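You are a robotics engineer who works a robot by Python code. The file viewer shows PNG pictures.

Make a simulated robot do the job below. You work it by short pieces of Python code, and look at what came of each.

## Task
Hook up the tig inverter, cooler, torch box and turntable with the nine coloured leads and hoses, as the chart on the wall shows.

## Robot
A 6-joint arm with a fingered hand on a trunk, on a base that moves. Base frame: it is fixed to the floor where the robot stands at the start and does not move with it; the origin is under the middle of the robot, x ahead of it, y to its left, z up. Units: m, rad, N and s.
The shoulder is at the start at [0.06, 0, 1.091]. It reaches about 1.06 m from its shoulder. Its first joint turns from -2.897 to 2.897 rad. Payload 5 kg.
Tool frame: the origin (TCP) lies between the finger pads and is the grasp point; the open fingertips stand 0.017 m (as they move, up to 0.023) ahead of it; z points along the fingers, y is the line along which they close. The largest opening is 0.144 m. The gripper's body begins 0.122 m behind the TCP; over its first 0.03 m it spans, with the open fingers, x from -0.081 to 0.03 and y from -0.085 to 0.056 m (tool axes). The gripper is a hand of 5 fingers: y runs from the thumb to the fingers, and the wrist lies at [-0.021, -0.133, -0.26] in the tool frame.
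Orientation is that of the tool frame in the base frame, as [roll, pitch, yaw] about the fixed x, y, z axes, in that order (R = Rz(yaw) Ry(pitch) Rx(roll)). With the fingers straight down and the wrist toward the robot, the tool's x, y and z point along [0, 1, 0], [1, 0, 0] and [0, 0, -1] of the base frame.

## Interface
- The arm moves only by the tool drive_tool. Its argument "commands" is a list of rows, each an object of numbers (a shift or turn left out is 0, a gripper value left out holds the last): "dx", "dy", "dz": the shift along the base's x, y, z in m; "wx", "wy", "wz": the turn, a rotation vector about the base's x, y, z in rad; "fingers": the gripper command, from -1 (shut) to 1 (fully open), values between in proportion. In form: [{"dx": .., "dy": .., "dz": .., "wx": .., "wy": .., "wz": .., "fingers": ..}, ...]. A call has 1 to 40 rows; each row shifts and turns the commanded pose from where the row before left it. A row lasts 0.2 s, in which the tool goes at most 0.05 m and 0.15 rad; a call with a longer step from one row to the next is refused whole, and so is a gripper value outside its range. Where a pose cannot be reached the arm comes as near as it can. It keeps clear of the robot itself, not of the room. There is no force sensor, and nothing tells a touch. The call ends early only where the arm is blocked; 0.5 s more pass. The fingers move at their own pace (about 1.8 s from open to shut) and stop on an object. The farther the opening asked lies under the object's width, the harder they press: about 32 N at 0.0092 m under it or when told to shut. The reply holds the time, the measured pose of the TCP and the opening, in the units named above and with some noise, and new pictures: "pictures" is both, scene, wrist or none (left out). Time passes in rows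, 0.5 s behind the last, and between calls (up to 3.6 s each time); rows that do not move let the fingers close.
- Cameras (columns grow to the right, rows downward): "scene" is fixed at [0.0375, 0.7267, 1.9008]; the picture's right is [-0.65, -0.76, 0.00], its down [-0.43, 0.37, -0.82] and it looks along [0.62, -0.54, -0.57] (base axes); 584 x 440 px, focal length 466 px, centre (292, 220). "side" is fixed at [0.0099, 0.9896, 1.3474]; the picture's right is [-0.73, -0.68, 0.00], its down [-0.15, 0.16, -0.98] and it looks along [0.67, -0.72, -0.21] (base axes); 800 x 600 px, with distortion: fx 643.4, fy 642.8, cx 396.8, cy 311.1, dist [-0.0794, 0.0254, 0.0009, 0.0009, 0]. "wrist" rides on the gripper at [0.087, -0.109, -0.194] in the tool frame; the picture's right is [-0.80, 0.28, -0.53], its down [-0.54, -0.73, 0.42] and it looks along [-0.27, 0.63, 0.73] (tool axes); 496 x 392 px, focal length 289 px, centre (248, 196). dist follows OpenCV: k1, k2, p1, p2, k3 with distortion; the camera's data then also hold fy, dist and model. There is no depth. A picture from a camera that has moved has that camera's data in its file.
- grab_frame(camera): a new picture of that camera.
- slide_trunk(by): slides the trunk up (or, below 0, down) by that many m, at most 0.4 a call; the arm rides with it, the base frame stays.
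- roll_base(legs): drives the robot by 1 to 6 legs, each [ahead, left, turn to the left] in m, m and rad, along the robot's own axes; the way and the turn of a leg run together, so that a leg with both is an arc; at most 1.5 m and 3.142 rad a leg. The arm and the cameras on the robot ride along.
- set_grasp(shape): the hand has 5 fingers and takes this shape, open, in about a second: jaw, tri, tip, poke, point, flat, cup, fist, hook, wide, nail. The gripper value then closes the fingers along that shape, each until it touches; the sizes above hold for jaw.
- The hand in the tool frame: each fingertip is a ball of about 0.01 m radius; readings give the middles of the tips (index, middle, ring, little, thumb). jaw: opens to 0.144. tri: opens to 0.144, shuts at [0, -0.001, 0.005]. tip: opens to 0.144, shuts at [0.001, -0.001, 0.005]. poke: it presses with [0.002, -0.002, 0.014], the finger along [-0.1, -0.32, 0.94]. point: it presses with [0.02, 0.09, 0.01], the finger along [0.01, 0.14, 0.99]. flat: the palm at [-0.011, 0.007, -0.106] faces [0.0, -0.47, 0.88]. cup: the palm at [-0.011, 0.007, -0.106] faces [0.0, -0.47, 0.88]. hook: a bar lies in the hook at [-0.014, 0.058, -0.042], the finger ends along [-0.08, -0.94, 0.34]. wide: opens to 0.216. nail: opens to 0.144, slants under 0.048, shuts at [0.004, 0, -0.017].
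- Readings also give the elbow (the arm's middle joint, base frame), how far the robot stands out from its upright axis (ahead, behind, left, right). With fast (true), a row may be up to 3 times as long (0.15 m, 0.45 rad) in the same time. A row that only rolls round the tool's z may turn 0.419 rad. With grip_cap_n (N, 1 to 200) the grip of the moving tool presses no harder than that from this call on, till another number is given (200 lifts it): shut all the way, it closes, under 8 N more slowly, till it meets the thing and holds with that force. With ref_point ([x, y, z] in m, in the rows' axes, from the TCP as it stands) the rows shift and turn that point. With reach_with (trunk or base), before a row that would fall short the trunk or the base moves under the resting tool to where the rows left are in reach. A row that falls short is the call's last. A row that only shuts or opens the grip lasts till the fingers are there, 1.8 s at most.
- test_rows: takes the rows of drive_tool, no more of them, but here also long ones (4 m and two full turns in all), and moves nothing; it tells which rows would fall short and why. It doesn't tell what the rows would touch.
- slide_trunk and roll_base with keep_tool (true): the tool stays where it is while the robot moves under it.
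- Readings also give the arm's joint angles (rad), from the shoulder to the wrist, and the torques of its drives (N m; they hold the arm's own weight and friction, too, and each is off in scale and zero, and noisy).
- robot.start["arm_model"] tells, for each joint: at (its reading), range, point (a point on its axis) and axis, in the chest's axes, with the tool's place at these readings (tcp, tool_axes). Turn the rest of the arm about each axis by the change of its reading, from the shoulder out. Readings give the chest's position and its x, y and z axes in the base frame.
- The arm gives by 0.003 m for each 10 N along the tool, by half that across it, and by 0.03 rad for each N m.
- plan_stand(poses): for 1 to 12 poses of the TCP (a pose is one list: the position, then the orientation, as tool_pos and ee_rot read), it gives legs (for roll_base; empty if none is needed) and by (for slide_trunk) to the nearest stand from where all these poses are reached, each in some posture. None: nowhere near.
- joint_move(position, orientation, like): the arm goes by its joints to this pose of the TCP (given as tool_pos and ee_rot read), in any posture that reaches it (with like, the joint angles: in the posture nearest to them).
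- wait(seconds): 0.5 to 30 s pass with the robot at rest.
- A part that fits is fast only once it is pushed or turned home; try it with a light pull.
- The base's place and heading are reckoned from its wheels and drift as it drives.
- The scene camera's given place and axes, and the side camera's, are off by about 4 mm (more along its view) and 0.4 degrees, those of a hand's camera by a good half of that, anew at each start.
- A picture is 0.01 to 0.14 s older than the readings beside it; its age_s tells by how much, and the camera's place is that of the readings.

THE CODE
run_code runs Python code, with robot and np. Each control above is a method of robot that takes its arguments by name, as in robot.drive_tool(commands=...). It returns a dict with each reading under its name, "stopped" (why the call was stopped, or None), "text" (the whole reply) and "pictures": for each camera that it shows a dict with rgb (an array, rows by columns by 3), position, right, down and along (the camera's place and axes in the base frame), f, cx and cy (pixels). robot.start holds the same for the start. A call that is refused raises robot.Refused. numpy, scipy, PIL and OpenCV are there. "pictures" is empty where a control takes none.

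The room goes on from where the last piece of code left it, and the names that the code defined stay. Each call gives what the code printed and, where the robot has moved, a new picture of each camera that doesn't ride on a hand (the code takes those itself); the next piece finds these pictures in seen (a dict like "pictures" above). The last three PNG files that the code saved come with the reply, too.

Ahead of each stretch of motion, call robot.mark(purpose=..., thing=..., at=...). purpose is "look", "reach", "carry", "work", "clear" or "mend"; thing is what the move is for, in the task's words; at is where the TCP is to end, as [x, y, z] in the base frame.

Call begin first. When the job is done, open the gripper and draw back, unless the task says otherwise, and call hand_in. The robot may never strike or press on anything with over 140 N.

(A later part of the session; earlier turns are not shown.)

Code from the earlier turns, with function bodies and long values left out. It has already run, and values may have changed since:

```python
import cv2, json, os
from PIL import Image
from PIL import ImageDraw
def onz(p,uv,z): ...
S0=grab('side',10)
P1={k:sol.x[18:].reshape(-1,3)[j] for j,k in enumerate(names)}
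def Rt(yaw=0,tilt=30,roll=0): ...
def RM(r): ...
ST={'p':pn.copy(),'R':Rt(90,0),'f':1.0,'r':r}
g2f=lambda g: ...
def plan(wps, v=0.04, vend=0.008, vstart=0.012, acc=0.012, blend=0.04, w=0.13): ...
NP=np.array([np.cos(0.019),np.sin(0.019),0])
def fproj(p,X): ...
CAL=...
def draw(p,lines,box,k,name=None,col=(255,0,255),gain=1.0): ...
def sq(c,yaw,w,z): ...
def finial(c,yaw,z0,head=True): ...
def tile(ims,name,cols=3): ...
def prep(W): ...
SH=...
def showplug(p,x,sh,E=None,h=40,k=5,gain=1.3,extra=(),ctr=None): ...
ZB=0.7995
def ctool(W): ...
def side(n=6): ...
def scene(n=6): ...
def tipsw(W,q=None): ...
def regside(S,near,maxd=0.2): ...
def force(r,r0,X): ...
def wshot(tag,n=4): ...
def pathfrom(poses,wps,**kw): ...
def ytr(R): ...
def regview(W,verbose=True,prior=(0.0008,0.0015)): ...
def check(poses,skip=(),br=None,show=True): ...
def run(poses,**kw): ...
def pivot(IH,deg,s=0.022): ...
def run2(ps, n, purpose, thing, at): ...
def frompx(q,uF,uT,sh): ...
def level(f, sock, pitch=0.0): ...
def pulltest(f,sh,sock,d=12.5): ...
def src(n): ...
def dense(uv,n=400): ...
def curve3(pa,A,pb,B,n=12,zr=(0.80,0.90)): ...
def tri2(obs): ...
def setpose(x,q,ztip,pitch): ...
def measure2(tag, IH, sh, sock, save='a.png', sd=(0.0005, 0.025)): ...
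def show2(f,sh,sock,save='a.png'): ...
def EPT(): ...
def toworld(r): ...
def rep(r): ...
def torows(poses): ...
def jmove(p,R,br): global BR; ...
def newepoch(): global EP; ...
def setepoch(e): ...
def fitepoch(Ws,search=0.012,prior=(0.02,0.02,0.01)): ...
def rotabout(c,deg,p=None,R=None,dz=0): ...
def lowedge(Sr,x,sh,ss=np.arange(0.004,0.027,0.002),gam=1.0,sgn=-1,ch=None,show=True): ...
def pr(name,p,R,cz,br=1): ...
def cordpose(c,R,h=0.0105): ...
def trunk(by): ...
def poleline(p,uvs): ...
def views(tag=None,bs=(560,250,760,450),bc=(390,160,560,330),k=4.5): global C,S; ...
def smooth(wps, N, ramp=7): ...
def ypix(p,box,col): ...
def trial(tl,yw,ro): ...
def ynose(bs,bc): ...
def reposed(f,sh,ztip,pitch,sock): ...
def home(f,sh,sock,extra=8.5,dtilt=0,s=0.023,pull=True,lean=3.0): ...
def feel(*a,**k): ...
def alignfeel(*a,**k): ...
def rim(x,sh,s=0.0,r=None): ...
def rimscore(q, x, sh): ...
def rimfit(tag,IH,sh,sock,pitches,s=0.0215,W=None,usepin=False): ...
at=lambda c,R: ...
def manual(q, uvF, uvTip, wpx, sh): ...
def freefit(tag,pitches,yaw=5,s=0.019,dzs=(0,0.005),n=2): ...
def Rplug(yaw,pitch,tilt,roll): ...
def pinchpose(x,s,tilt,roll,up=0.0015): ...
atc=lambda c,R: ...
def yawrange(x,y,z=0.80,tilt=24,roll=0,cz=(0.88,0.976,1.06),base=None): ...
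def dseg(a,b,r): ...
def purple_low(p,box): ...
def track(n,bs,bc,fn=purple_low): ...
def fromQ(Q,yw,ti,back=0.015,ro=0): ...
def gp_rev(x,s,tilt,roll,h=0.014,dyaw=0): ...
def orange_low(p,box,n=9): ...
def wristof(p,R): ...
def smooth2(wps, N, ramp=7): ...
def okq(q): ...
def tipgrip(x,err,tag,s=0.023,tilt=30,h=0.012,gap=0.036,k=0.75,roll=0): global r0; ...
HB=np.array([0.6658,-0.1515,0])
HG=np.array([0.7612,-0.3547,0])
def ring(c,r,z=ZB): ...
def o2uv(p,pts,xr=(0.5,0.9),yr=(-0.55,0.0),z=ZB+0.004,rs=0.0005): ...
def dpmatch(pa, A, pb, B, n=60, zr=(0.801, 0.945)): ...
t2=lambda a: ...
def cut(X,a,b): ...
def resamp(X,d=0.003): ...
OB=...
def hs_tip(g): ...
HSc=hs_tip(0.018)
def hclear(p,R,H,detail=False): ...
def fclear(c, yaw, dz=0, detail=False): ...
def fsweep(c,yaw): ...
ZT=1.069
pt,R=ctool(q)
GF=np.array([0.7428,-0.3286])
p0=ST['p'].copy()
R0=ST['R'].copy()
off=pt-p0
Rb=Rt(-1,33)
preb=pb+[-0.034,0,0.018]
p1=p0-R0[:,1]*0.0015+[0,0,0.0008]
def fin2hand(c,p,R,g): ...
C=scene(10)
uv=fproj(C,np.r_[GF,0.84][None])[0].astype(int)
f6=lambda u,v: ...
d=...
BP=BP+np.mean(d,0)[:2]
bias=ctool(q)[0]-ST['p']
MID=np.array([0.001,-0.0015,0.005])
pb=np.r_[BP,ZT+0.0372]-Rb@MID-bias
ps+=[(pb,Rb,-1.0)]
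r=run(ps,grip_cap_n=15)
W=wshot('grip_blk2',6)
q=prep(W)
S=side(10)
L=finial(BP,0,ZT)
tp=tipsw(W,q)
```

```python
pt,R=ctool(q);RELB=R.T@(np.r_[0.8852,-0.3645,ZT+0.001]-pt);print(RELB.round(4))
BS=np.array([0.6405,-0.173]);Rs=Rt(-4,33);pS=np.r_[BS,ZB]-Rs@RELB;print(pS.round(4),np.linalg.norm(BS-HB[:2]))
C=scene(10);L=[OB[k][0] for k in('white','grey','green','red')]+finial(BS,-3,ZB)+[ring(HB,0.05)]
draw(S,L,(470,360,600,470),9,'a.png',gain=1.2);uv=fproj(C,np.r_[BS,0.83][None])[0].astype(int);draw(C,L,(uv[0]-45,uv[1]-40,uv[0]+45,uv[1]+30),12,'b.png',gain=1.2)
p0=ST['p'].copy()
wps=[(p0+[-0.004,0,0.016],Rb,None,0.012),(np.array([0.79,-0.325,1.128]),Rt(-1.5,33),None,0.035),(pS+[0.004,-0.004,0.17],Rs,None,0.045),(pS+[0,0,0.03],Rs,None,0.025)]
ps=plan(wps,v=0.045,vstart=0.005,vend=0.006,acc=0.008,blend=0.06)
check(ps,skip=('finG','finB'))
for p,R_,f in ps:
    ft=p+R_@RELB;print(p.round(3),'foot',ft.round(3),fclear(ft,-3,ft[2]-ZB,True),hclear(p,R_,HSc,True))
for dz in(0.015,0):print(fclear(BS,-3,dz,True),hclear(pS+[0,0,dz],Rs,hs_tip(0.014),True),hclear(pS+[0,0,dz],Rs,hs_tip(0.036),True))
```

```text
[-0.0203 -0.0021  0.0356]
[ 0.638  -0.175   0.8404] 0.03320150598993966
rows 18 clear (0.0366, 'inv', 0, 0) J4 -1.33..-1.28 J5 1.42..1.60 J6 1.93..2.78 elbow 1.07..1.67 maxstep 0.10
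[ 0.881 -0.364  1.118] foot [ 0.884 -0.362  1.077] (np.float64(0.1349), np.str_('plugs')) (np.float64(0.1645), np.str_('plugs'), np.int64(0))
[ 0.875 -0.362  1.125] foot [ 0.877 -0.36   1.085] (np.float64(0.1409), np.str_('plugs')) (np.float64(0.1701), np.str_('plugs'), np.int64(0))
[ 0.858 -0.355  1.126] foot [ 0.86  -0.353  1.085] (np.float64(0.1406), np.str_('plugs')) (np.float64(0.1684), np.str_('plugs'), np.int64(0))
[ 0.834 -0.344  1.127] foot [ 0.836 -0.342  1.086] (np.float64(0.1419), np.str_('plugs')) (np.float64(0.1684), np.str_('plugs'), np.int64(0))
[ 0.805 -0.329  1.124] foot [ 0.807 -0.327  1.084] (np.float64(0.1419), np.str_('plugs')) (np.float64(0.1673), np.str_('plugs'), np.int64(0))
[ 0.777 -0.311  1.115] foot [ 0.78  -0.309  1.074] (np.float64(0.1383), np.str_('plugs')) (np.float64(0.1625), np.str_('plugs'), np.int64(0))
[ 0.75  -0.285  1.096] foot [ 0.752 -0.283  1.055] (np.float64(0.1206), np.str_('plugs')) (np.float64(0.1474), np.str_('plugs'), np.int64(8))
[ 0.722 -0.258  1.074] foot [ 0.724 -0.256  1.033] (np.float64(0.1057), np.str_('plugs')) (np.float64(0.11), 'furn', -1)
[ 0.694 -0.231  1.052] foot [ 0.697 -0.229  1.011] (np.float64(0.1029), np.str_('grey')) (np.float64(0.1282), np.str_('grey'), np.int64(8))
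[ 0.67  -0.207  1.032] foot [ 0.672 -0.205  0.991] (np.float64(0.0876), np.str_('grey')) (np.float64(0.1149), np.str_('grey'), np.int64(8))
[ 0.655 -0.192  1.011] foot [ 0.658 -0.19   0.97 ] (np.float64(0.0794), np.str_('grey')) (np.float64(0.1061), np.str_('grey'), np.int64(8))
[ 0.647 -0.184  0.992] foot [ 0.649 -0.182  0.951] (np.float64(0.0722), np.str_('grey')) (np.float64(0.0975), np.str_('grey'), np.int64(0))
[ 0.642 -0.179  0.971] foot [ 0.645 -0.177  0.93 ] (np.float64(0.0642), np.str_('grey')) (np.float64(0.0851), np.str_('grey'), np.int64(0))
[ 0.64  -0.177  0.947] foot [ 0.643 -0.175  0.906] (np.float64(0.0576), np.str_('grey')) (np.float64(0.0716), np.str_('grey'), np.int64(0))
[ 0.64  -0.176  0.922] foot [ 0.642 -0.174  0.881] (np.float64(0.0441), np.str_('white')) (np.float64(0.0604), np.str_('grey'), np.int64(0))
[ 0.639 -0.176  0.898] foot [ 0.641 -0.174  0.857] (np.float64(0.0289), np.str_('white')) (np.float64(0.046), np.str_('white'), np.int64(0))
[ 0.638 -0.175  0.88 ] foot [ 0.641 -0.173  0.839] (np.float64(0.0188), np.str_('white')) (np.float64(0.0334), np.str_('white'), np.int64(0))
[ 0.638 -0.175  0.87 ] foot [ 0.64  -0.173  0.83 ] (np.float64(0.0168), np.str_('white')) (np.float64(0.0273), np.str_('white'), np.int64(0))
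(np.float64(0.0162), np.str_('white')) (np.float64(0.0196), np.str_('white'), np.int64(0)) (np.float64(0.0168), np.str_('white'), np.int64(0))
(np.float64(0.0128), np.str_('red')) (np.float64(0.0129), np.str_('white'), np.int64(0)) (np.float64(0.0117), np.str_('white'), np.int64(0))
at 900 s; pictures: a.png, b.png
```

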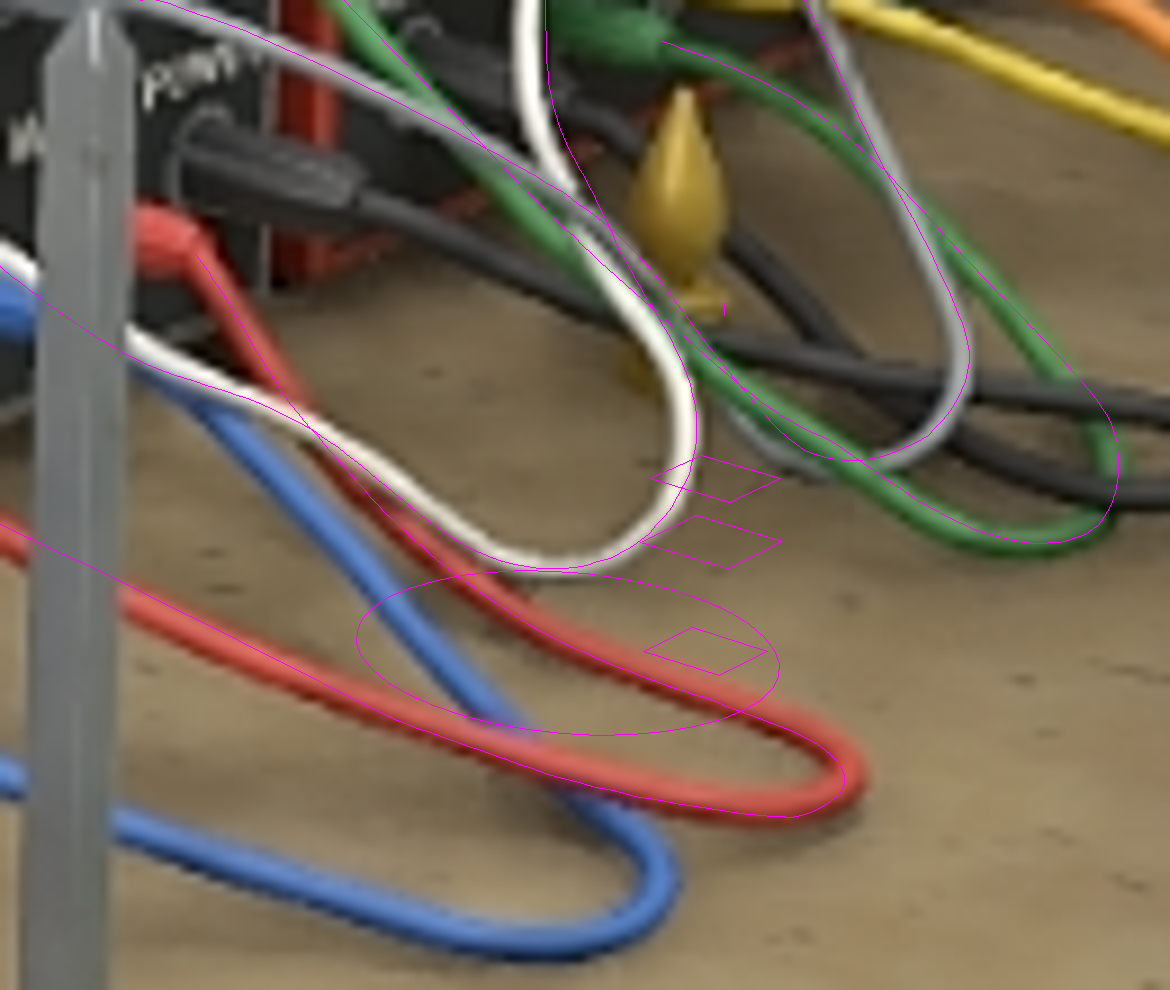

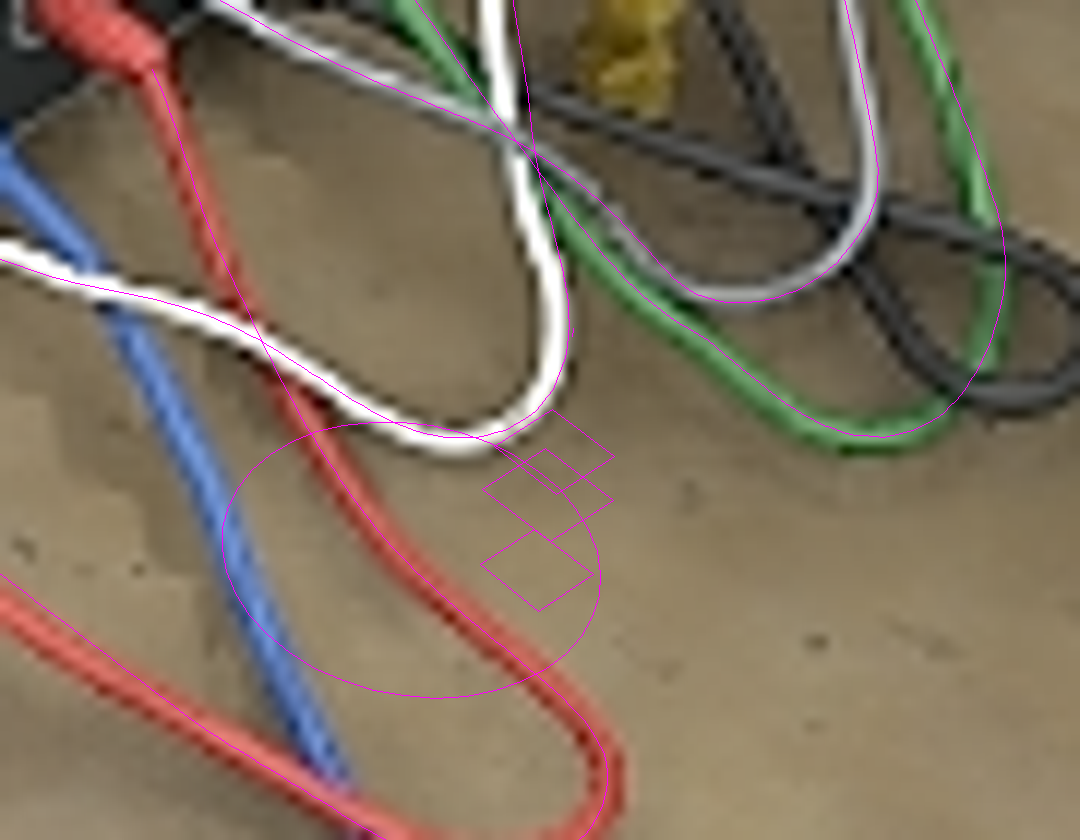

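```python
BS=np.array([0.6415,-0.171]);pS=np.r_[BS,ZB]-Rs@RELB
wps=[(p0+[-0.004,0,0.016],Rb,None,0.012),(np.array([0.79,-0.325,1.128]),Rt(-1.5,33),None,0.035),(pS+[0.004,-0.004,0.17],Rs,None,0.045),(pS+[0,0,0.016],Rs,None,0.025)]
ps=plan(wps,v=0.045,vstart=0.005,vend=0.005,acc=0.008,blend=0.06);check(ps,skip=('finG','finB'))
robot.mark(purpose='carry',thing='black finial back to its place on the bench',at=[round(float(v),3) for v in pS])
r=run(ps)
W=wshot('hover_blk2',6);q=prep(W);q=regview(W);S=side(10);C=scene(10)
pt,R=ctool(q);ft=pt+R@RELB;print(pt.round(4),ft.round(4),r['fingertips'])
L=finial(ft,-3,ft[2])+[sq(BS,-3,0.022,ZB),ring(HB,0.05)]+[OB[k][0] for k in('white','red')]
draw(q,L,(60,120,400,392),4,'a.png',gain=1.3);draw(S,finial(ft,-3,ft[2])+[sq(BS,-3,0.022,ZB)],(500,360,600,460),10,'b.png',gain=1.3)
```

```text
rows 19 clear (0.0364, 'inv', 0, 0) J4 -1.33..-1.28 J5 1.40..1.60 J6 1.93..2.80 elbow 1.07..1.66 maxstep 0.10
t 903.9 pos [0.6381, -0.1735, 0.8555] err mm [-0.9 -0.5 -0.9] rot err [-0.004 -0.001  0.001] gap 0.0114 stopped None
reg ['POWER', 'MINUS', 'IPURGE', 'TGAS', 'PUMP'] ex [ 1.1  2.4 -0.9 -0.3 -0.3  0.5] px 0.08
[ 0.64   -0.172   0.8557] [ 0.6424 -0.1702  0.8147] [[0.0016, 0.0118, 0.0058], [-0.0122, -0.0033, -0.0826], [-0.0361, -0.0063, -0.093], [-0.0523, -0.0066, -0.0997], [0.0013, -0.0173, 0.0047]]
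at 904 s; pictures: scene, side, a.png, b.png
```

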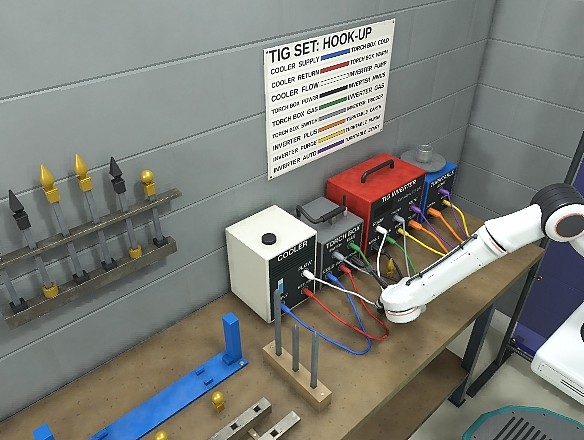

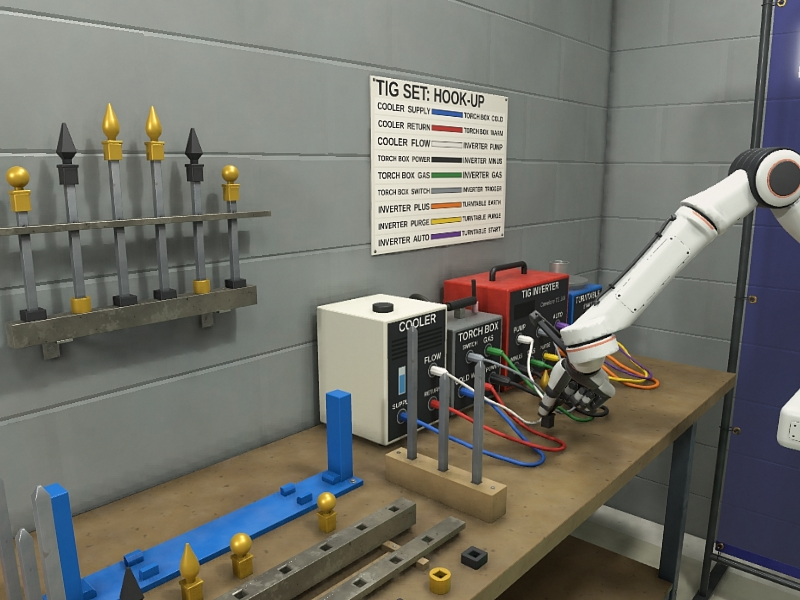

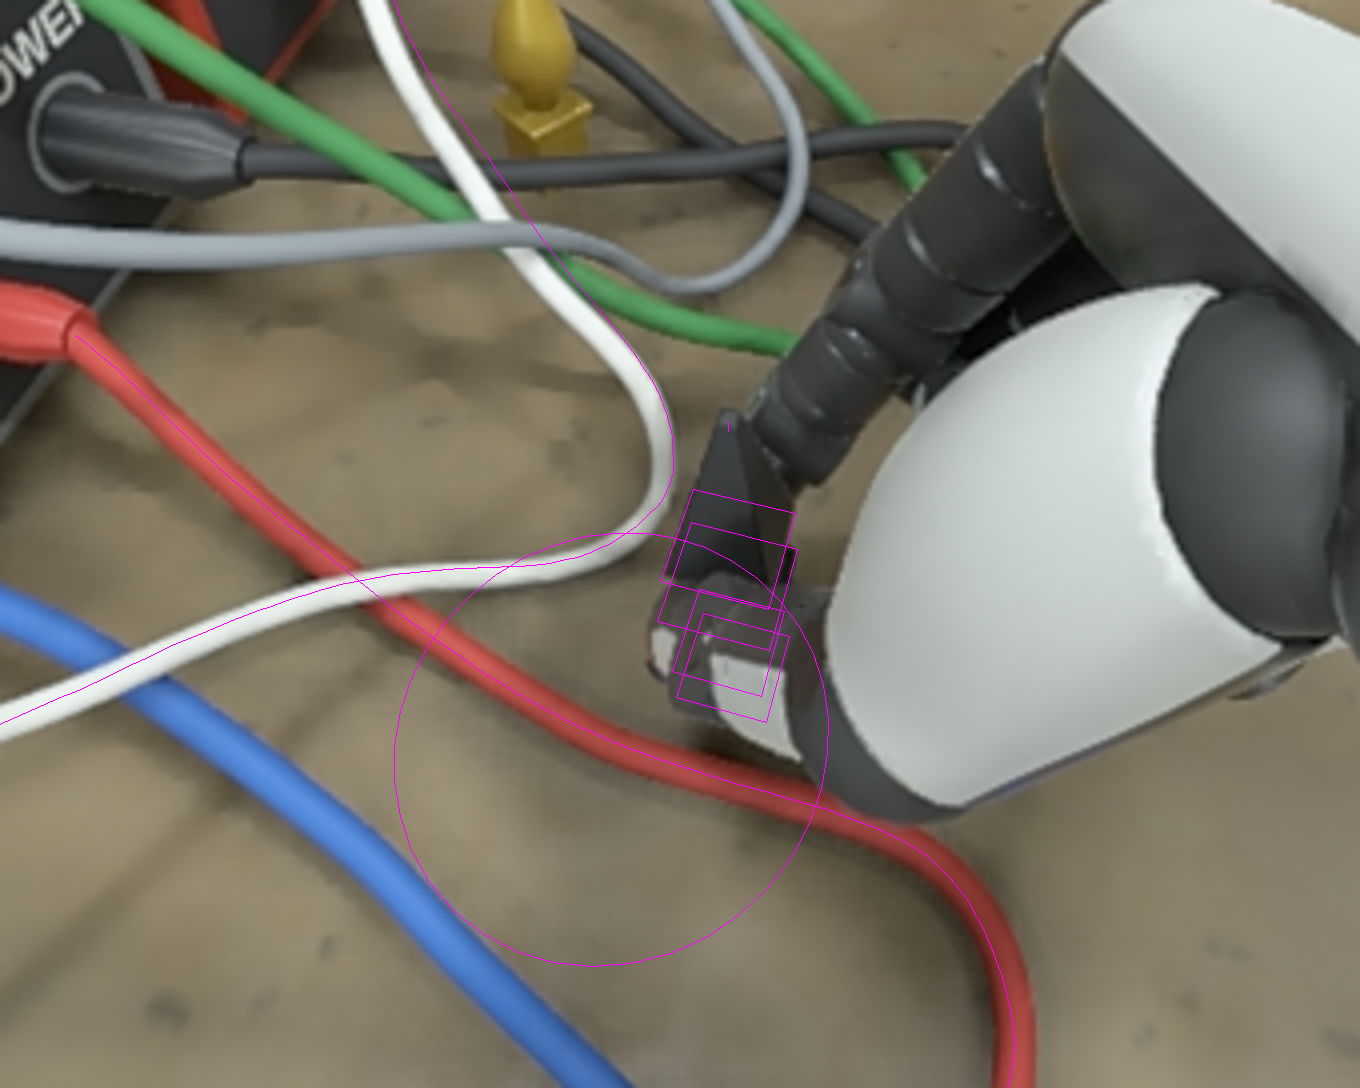

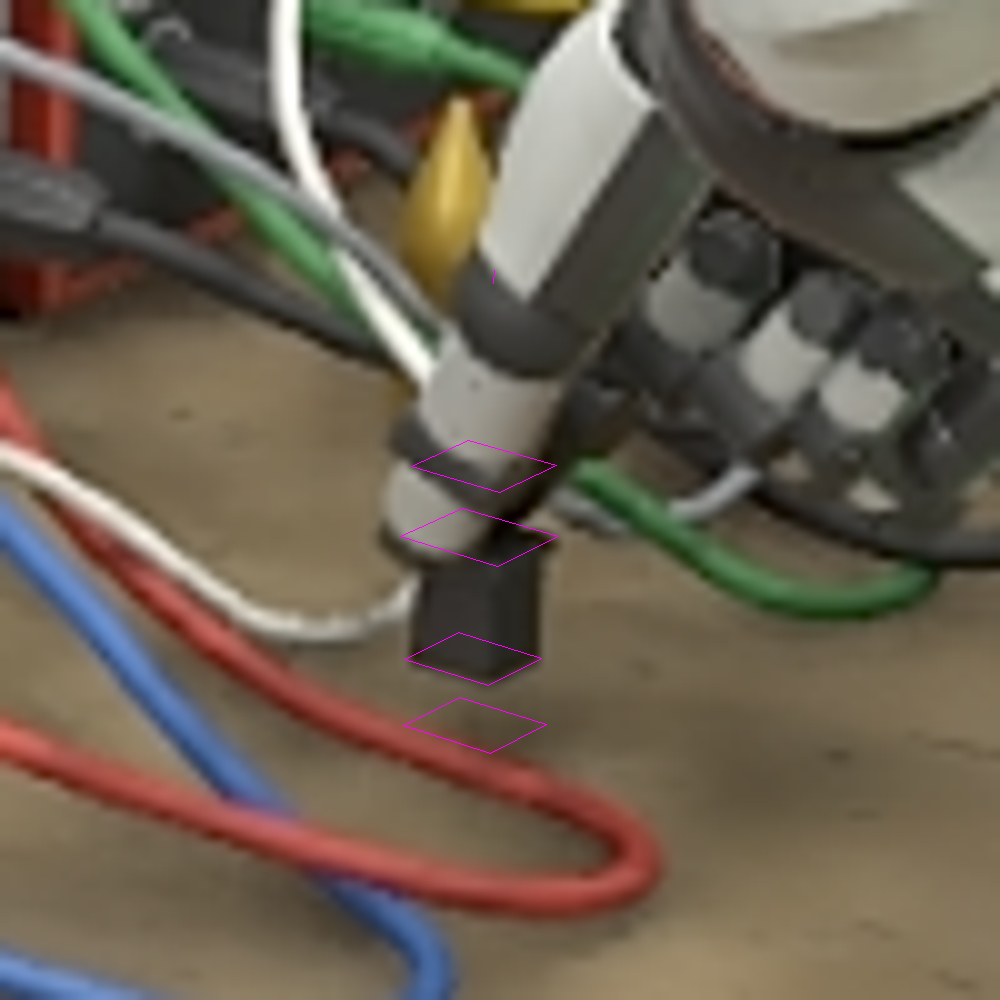

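```python
r0=r
tgt=ST['p']+np.r_[-0.0003,-0.0005,ZB-0.0008-ft[2]]
ps=plan([(tgt,None,None)],v=0.008,vstart=0.005,vend=0.002,acc=0.004)
r=run(ps)
W=wshot('down_blk2',6);q=prep(W);q=regview(W);S=side(10)
pt,R=ctool(q);ft=pt+R@RELB;print(pt.round(4),ft.round(4),r['fingertips'],force(r,r0,ft))
L=finial(ft,-3,ZB)+[ring(HB,0.05)]
draw(q,L,(60,120,400,392),4,'a.png',gain=1.3);draw(S,finial(ft,-3,ZB),(500,360,600,460),10,'b.png',gain=1.3)
```

```text
t 904.9 pos [0.6374, -0.174, 0.8404] err mm [-1.3 -0.5  0. ] rot err [-0.004 -0.001  0.001] gap 0.0123 stopped None
reg ['WARM', 'POWER', 'MINUS', 'IPURGE', 'PUMP'] ex [2.3 1.4 0.1 0.  0.1 0.3] px 0.06
[ 0.6394 -0.1718  0.8404] [ 0.6419 -0.17    0.7995] [[0.0018, 0.0128, 0.0054], [-0.0122, -0.0033, -0.0826], [-0.0361, -0.0063, -0.093], [-0.0523, -0.0066, -0.0997], [0.0013, -0.0173, 0.0047]] (array([ 1.3, -0.3, -1.1]), array([ 0.08, -0.36,  0.1 ,  0.09, -0.05,  0.03]))
at 905 s; pictures: scene, side, a.png, b.png
```

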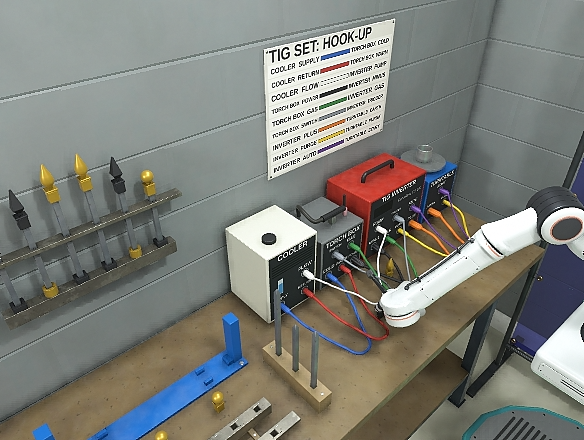

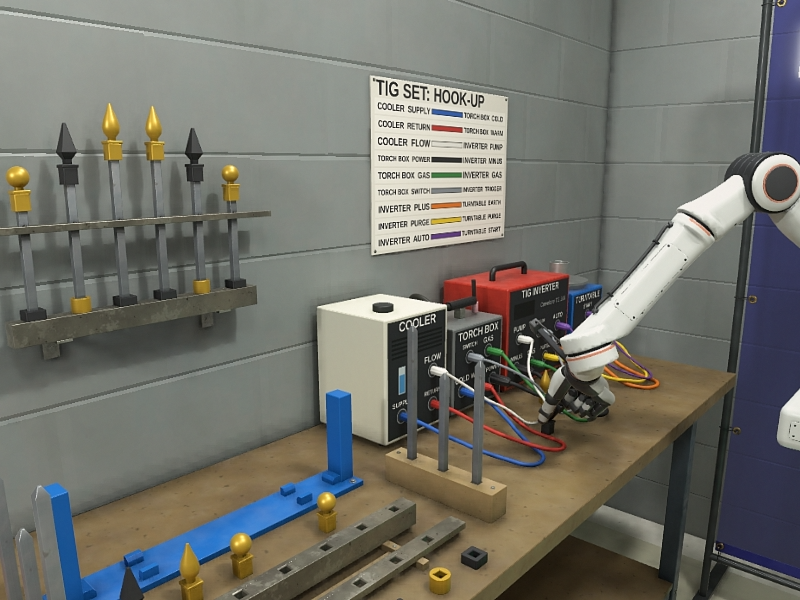

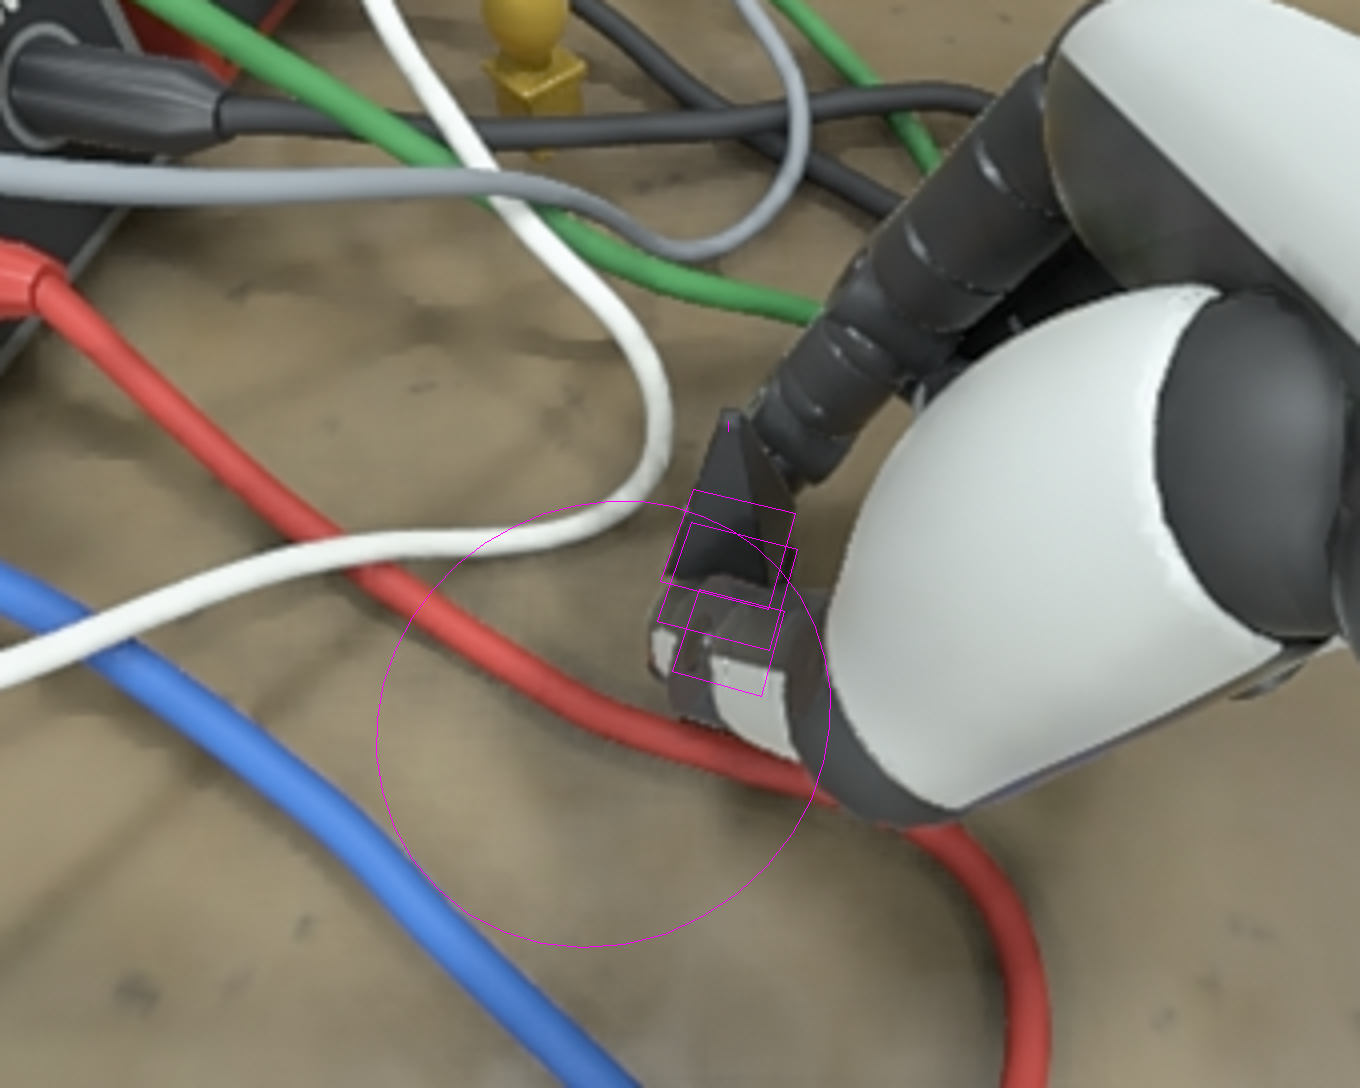

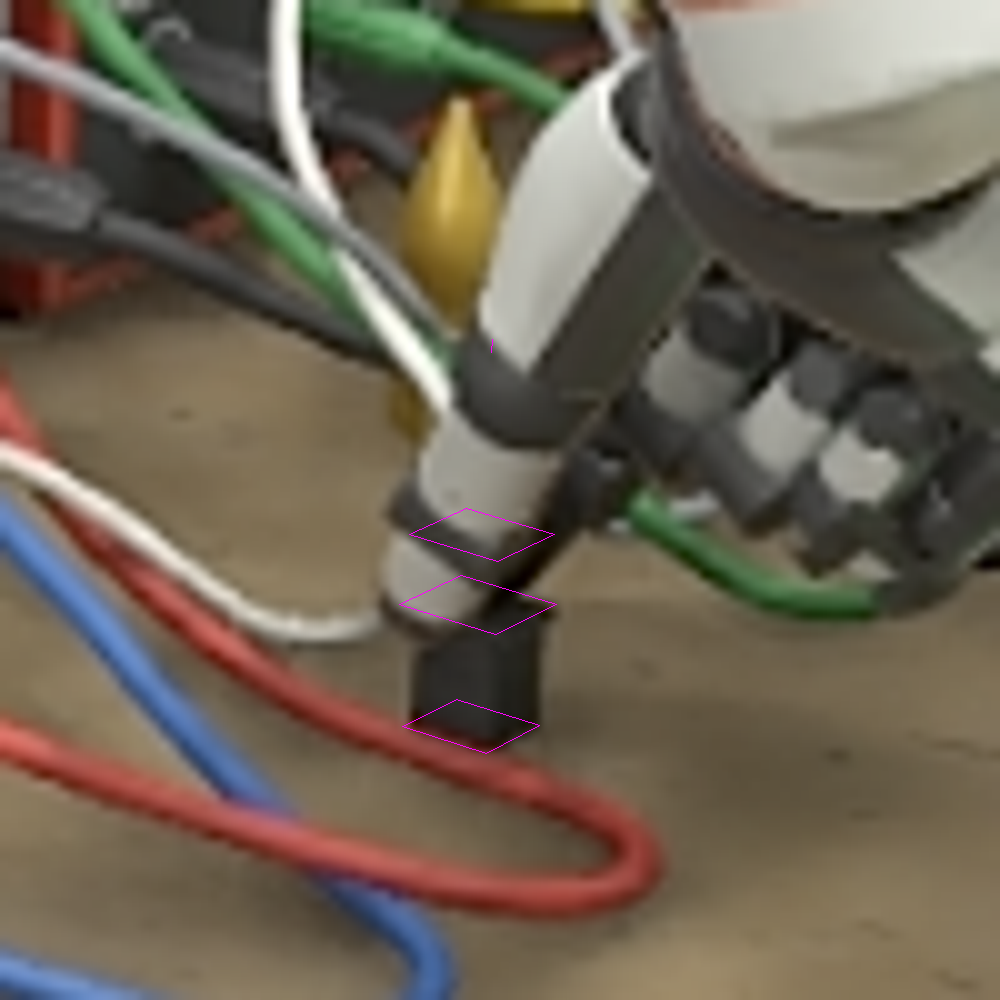

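```python
BF=np.array([0.6417,-0.1705]);p0=ST['p'].copy();R0=ST['R'].copy();off=pt-p0
pa=p0+[0,0,-0.001];p1=pa-R0[:,1]*0.0018+[0,0,0.0005]
ps=[(pa,R0,-1.0),(pa*0.5+p1*0.5,R0,g2f(0.022)),(p1,R0,g2f(0.04))]
fin_p=np.array([0.50,-0.21,1.08])
ps=pathfrom(ps,[(p1-R0[:,2]*0.025-[0.008,0,0],R0,0.04,0.01),(p1-R0[:,2]*0.07-[0.025,0,0],R0,0.046,0.028),(fin_p,Rt(8,33),0.144)],v=0.042,vstart=0.005,blend=0.05)
check(ps,skip=('finG','finB'))
for p,R_,f in ps:
    g=(f+1)*0.072;print(p.round(3),round(g,3),hclear(p+off,R_,hs_tip(max(g,0.012)),True),fin2hand(BF,p+off,R_,max(g,0.012)))
```

```text
rows 15 clear (0.0277, 'bench', 0, 0) J4 -1.32..-1.26 J5 1.38..1.62 J6 2.47..2.83 elbow 1.64..2.11 maxstep 0.12
[ 0.639 -0.173  0.839] 0.0 (np.float64(0.0134), np.str_('white'), np.int64(0)) -0.0039
[ 0.639 -0.173  0.84 ] 0.022 (np.float64(0.0117), np.str_('white'), np.int64(0)) 0.0005
[ 0.639 -0.172  0.84 ] 0.04 (np.float64(0.0103), np.str_('white'), np.int64(0)) 0.0073
[ 0.633 -0.171  0.846] 0.04 (np.float64(0.0181), np.str_('white'), np.int64(0)) 0.007
[ 0.626 -0.171  0.853] 0.04 (np.float64(0.027), np.str_('white'), np.int64(0)) 0.0091
[ 0.619 -0.171  0.859] 0.04 (np.float64(0.0359), np.str_('white'), np.int64(0)) 0.0127
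[ 0.608 -0.17   0.869] 0.041 (np.float64(0.0489), np.str_('white'), np.int64(0)) 0.0214
[ 0.591 -0.17   0.885] 0.044 (np.float64(0.0667), np.str_('red'), np.int64(8)) 0.0409
[ 0.574 -0.172  0.907] 0.05 (np.float64(0.088), np.str_('red'), np.int64(8)) 0.0615
[ 0.559 -0.178  0.939] 0.068 (np.float64(0.1198), np.str_('red'), np.int64(8)) 0.0885
[ 0.544 -0.186  0.976] 0.088 (np.float64(0.158), np.str_('red'), np.int64(8)) 0.1239
[ 0.528 -0.195  1.013] 0.108 (0.1, '-', 0) 0.1623
[ 0.514 -0.202  1.045] 0.125 (0.1, '-', 0) 0.1976
[ 0.505 -0.207  1.068] 0.137 (0.1, '-', 0) 0.2224
[ 0.5  -0.21  1.08] 0.144 (0.1, '-', 0) 0.2359
at 905 s; pictures: none, as the robot has not moved
```

```python
robot.mark(purpose='clear',thing='black finial',at=[0.5,-0.21,1.08])
r=run(ps)
W=wshot('final',6);q=prep(W);S=side(16);C=scene(16)
Image.fromarray(W['rgb']).resize((1488,1176),Image.BICUBIC).save('a.png')
draw(S,[ring(HB,0.05),ring(HG,0.05)],(380,260,680,480),5,'b.png',gain=1.2)
draw(C,[ring(HB,0.05),ring(HG,0.05)],(250,160,490,370),6,'c.png',gain=1.2)
```

```text
t 910.3 pos [0.4972, -0.2092, 1.0828] err mm [-2.8  0.8  2.8] rot err [-0.003  0.001  0.   ] gap 0.1381 stopped None
at 917 s; pictures: scene, side, a.png, b.png, c.png
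```

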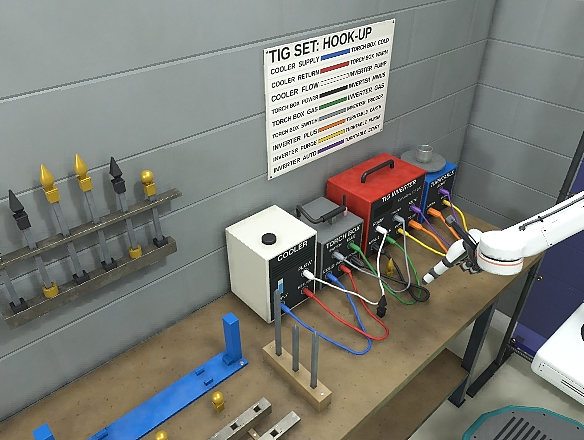

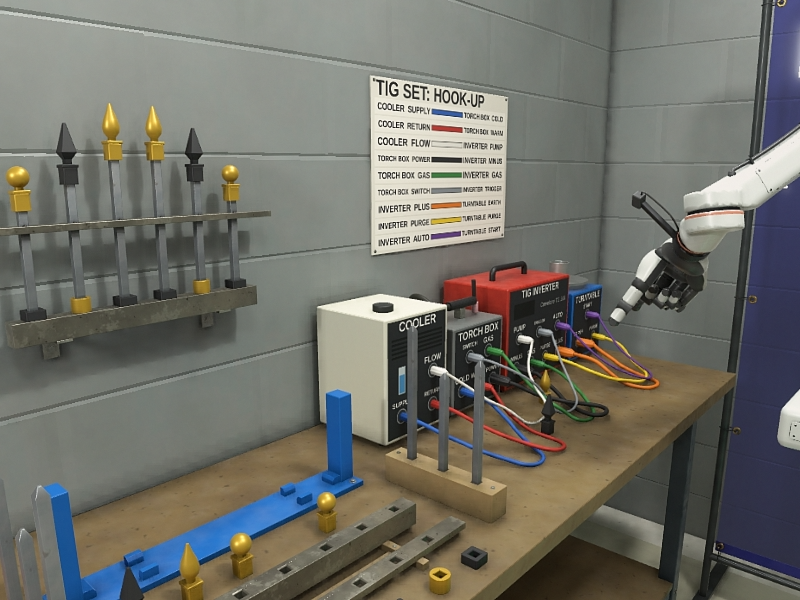

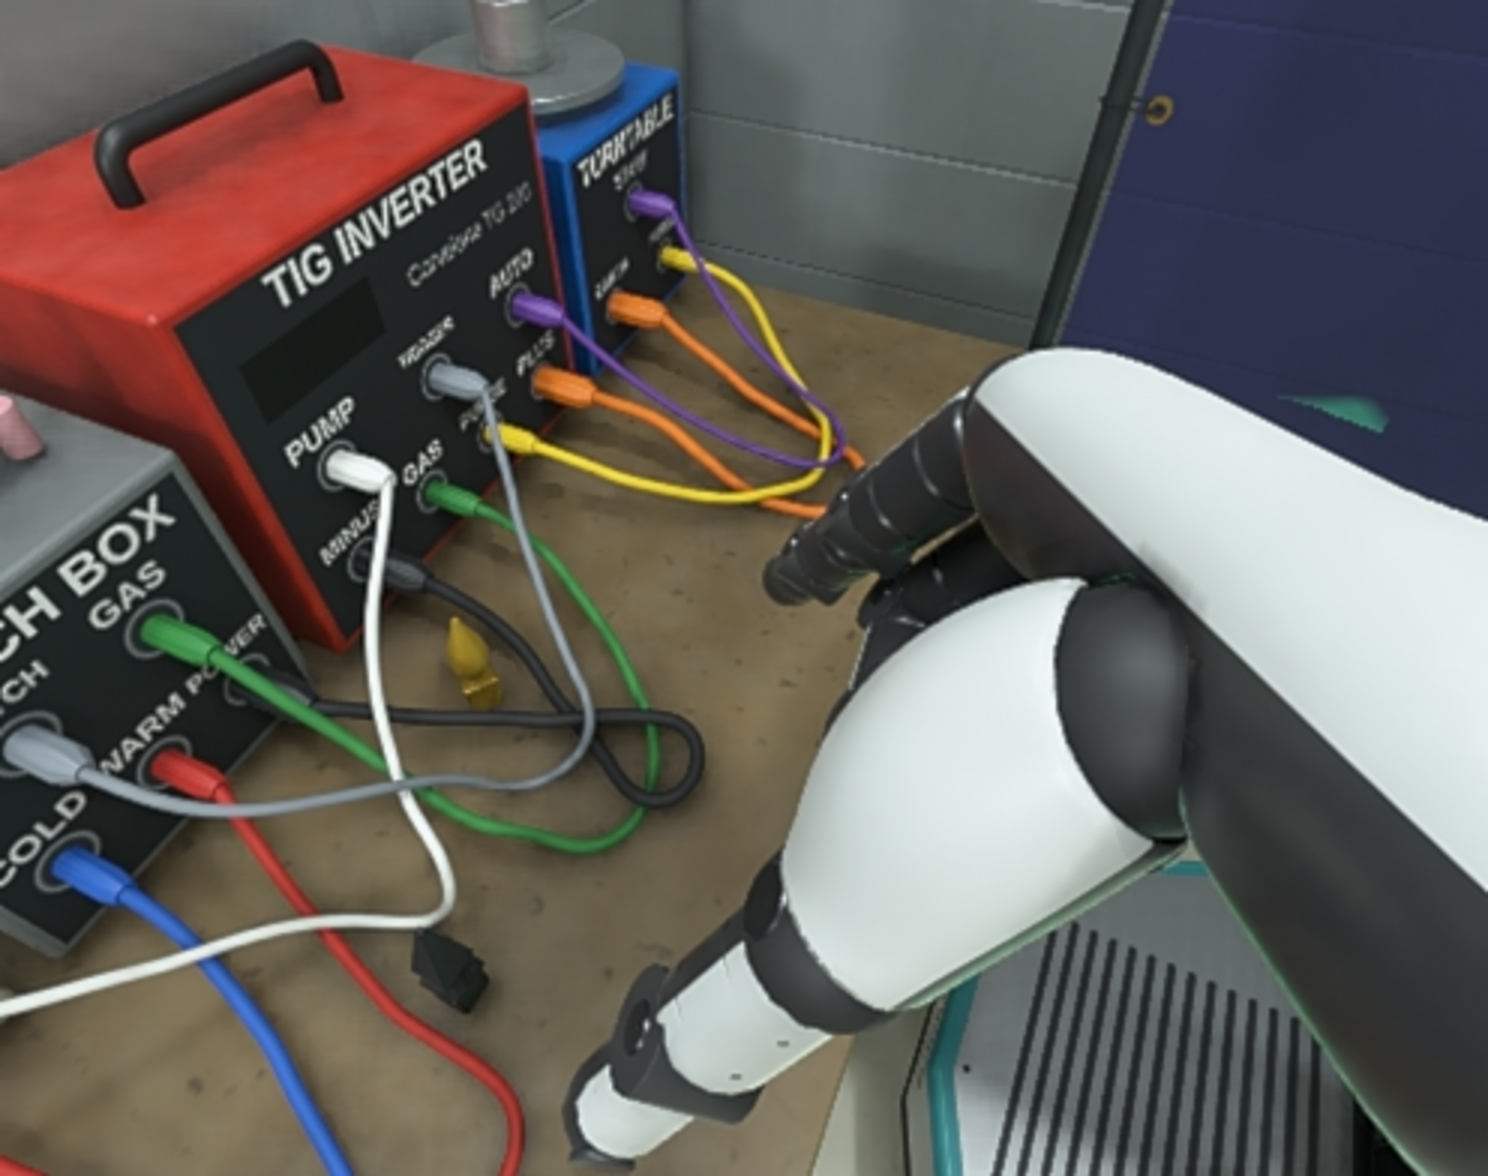

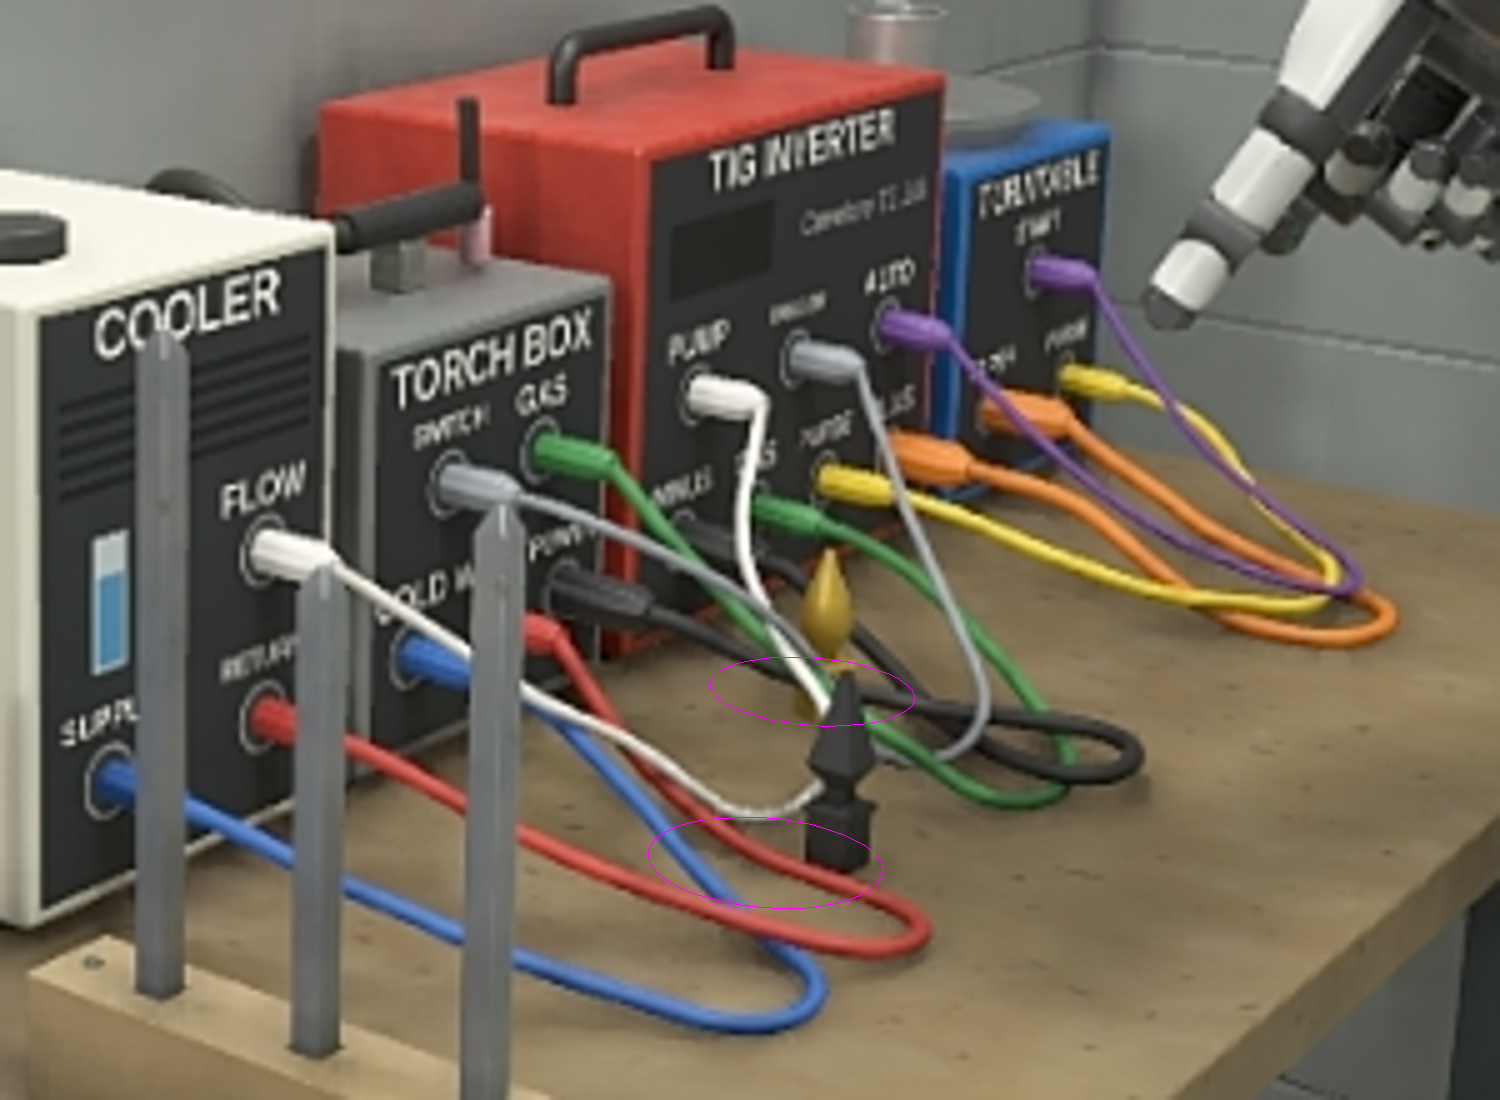

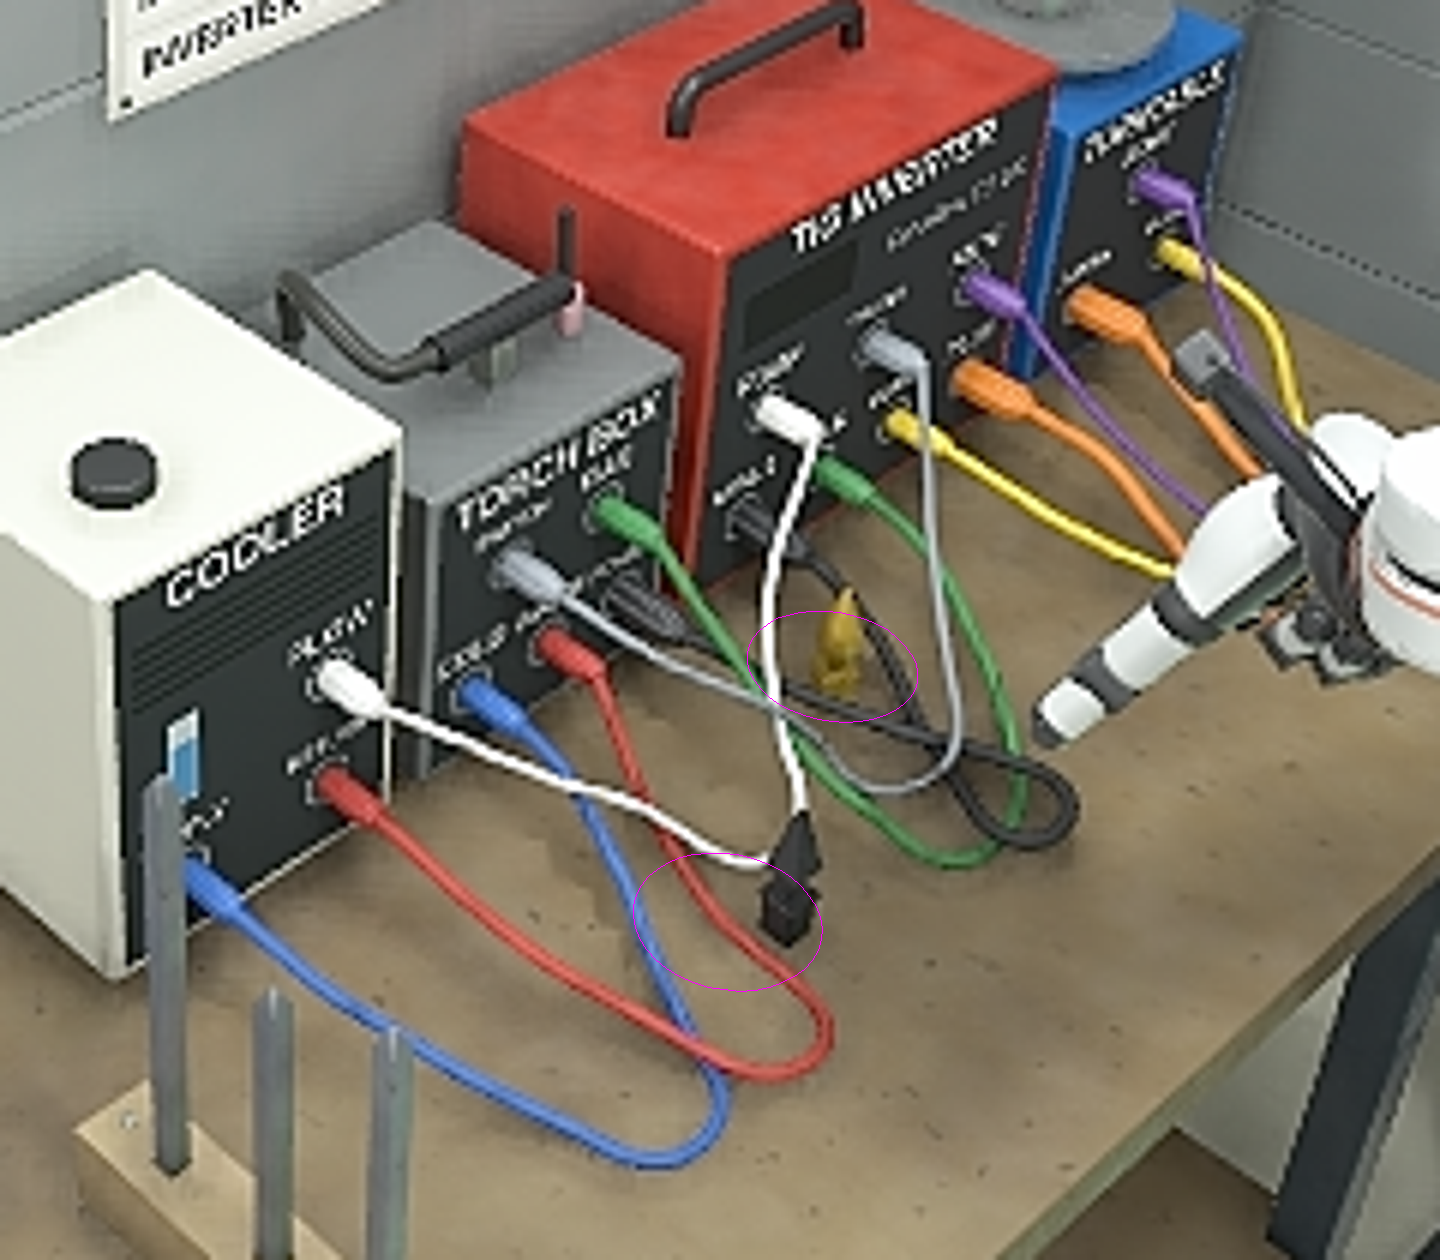

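```python
kind=dict(SUPPLY='hose',COLD='hose',RETURN='hose',WARM='hose',TGAS='hose',IGAS='hose',IPURGE='hose',TPURGE='hose',POWER='weld',MINUS='weld',PLUS='weld',EARTH='weld',FLOW='sig',PUMP='sig',SWITCH='sig',TRIGGER='sig',AUTO='sig',START='sig')
ims=[]
for k in kind:
    Sr,d=regside(S,P1[k],0.2);im=showplug(Sr,np.r_[P1[k],CAL['ang'],0],SH[kind[k]],h=16,k=8,gain=1.3);ImageDraw.Draw(im).text((3,3),k,fill=(255,255,0));ims.append(im)
tile(ims,'a.png',6)
qq=regview(W);ims=[]
for k in kind:
    uv=fproj(qq,P1[k][None])[0]
    if 0<uv[0]<496 and 0<uv[1]<392:
        im=showplug(qq,np.r_[P1[k],CAL['ang'],0],SH[kind[k]],h=26,k=6,gain=1.3,ctr=P1[k]-NP*0.018);ImageDraw.Draw(im).text((3,3),k,fill=(255,255,0));ims.append(im)
tile(ims,'b.png',5)
s0=np.asarray(robot.start['pictures']['side']['rgb']).astype(np.float32) if 'side' in robot.start['pictures'] else S0['f32']
a=S['f32'];s0=s0*(np.median(a)/np.median(s0))
D=np.abs(cv2.GaussianBlur(a,(0,0),1)-cv2.GaussianBlur(s0,(0,0),1)).max(2)
tile([Image.fromarray(np.clip(s0,0,255).astype(np.uint8)),Image.fromarray(S['rgb']),Image.fromarray(np.clip(D*4,0,255).astype(np.uint8)).convert('RGB')],'c.png',2)
```

```text
reg ['COLD', 'POWER', 'TGAS', 'PUMP'] ex [ 1.6  0.2 -0.6  1.3 -1.1  0.4] px 0.08
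at 917 s; pictures: a.png, b.png, c.png
```

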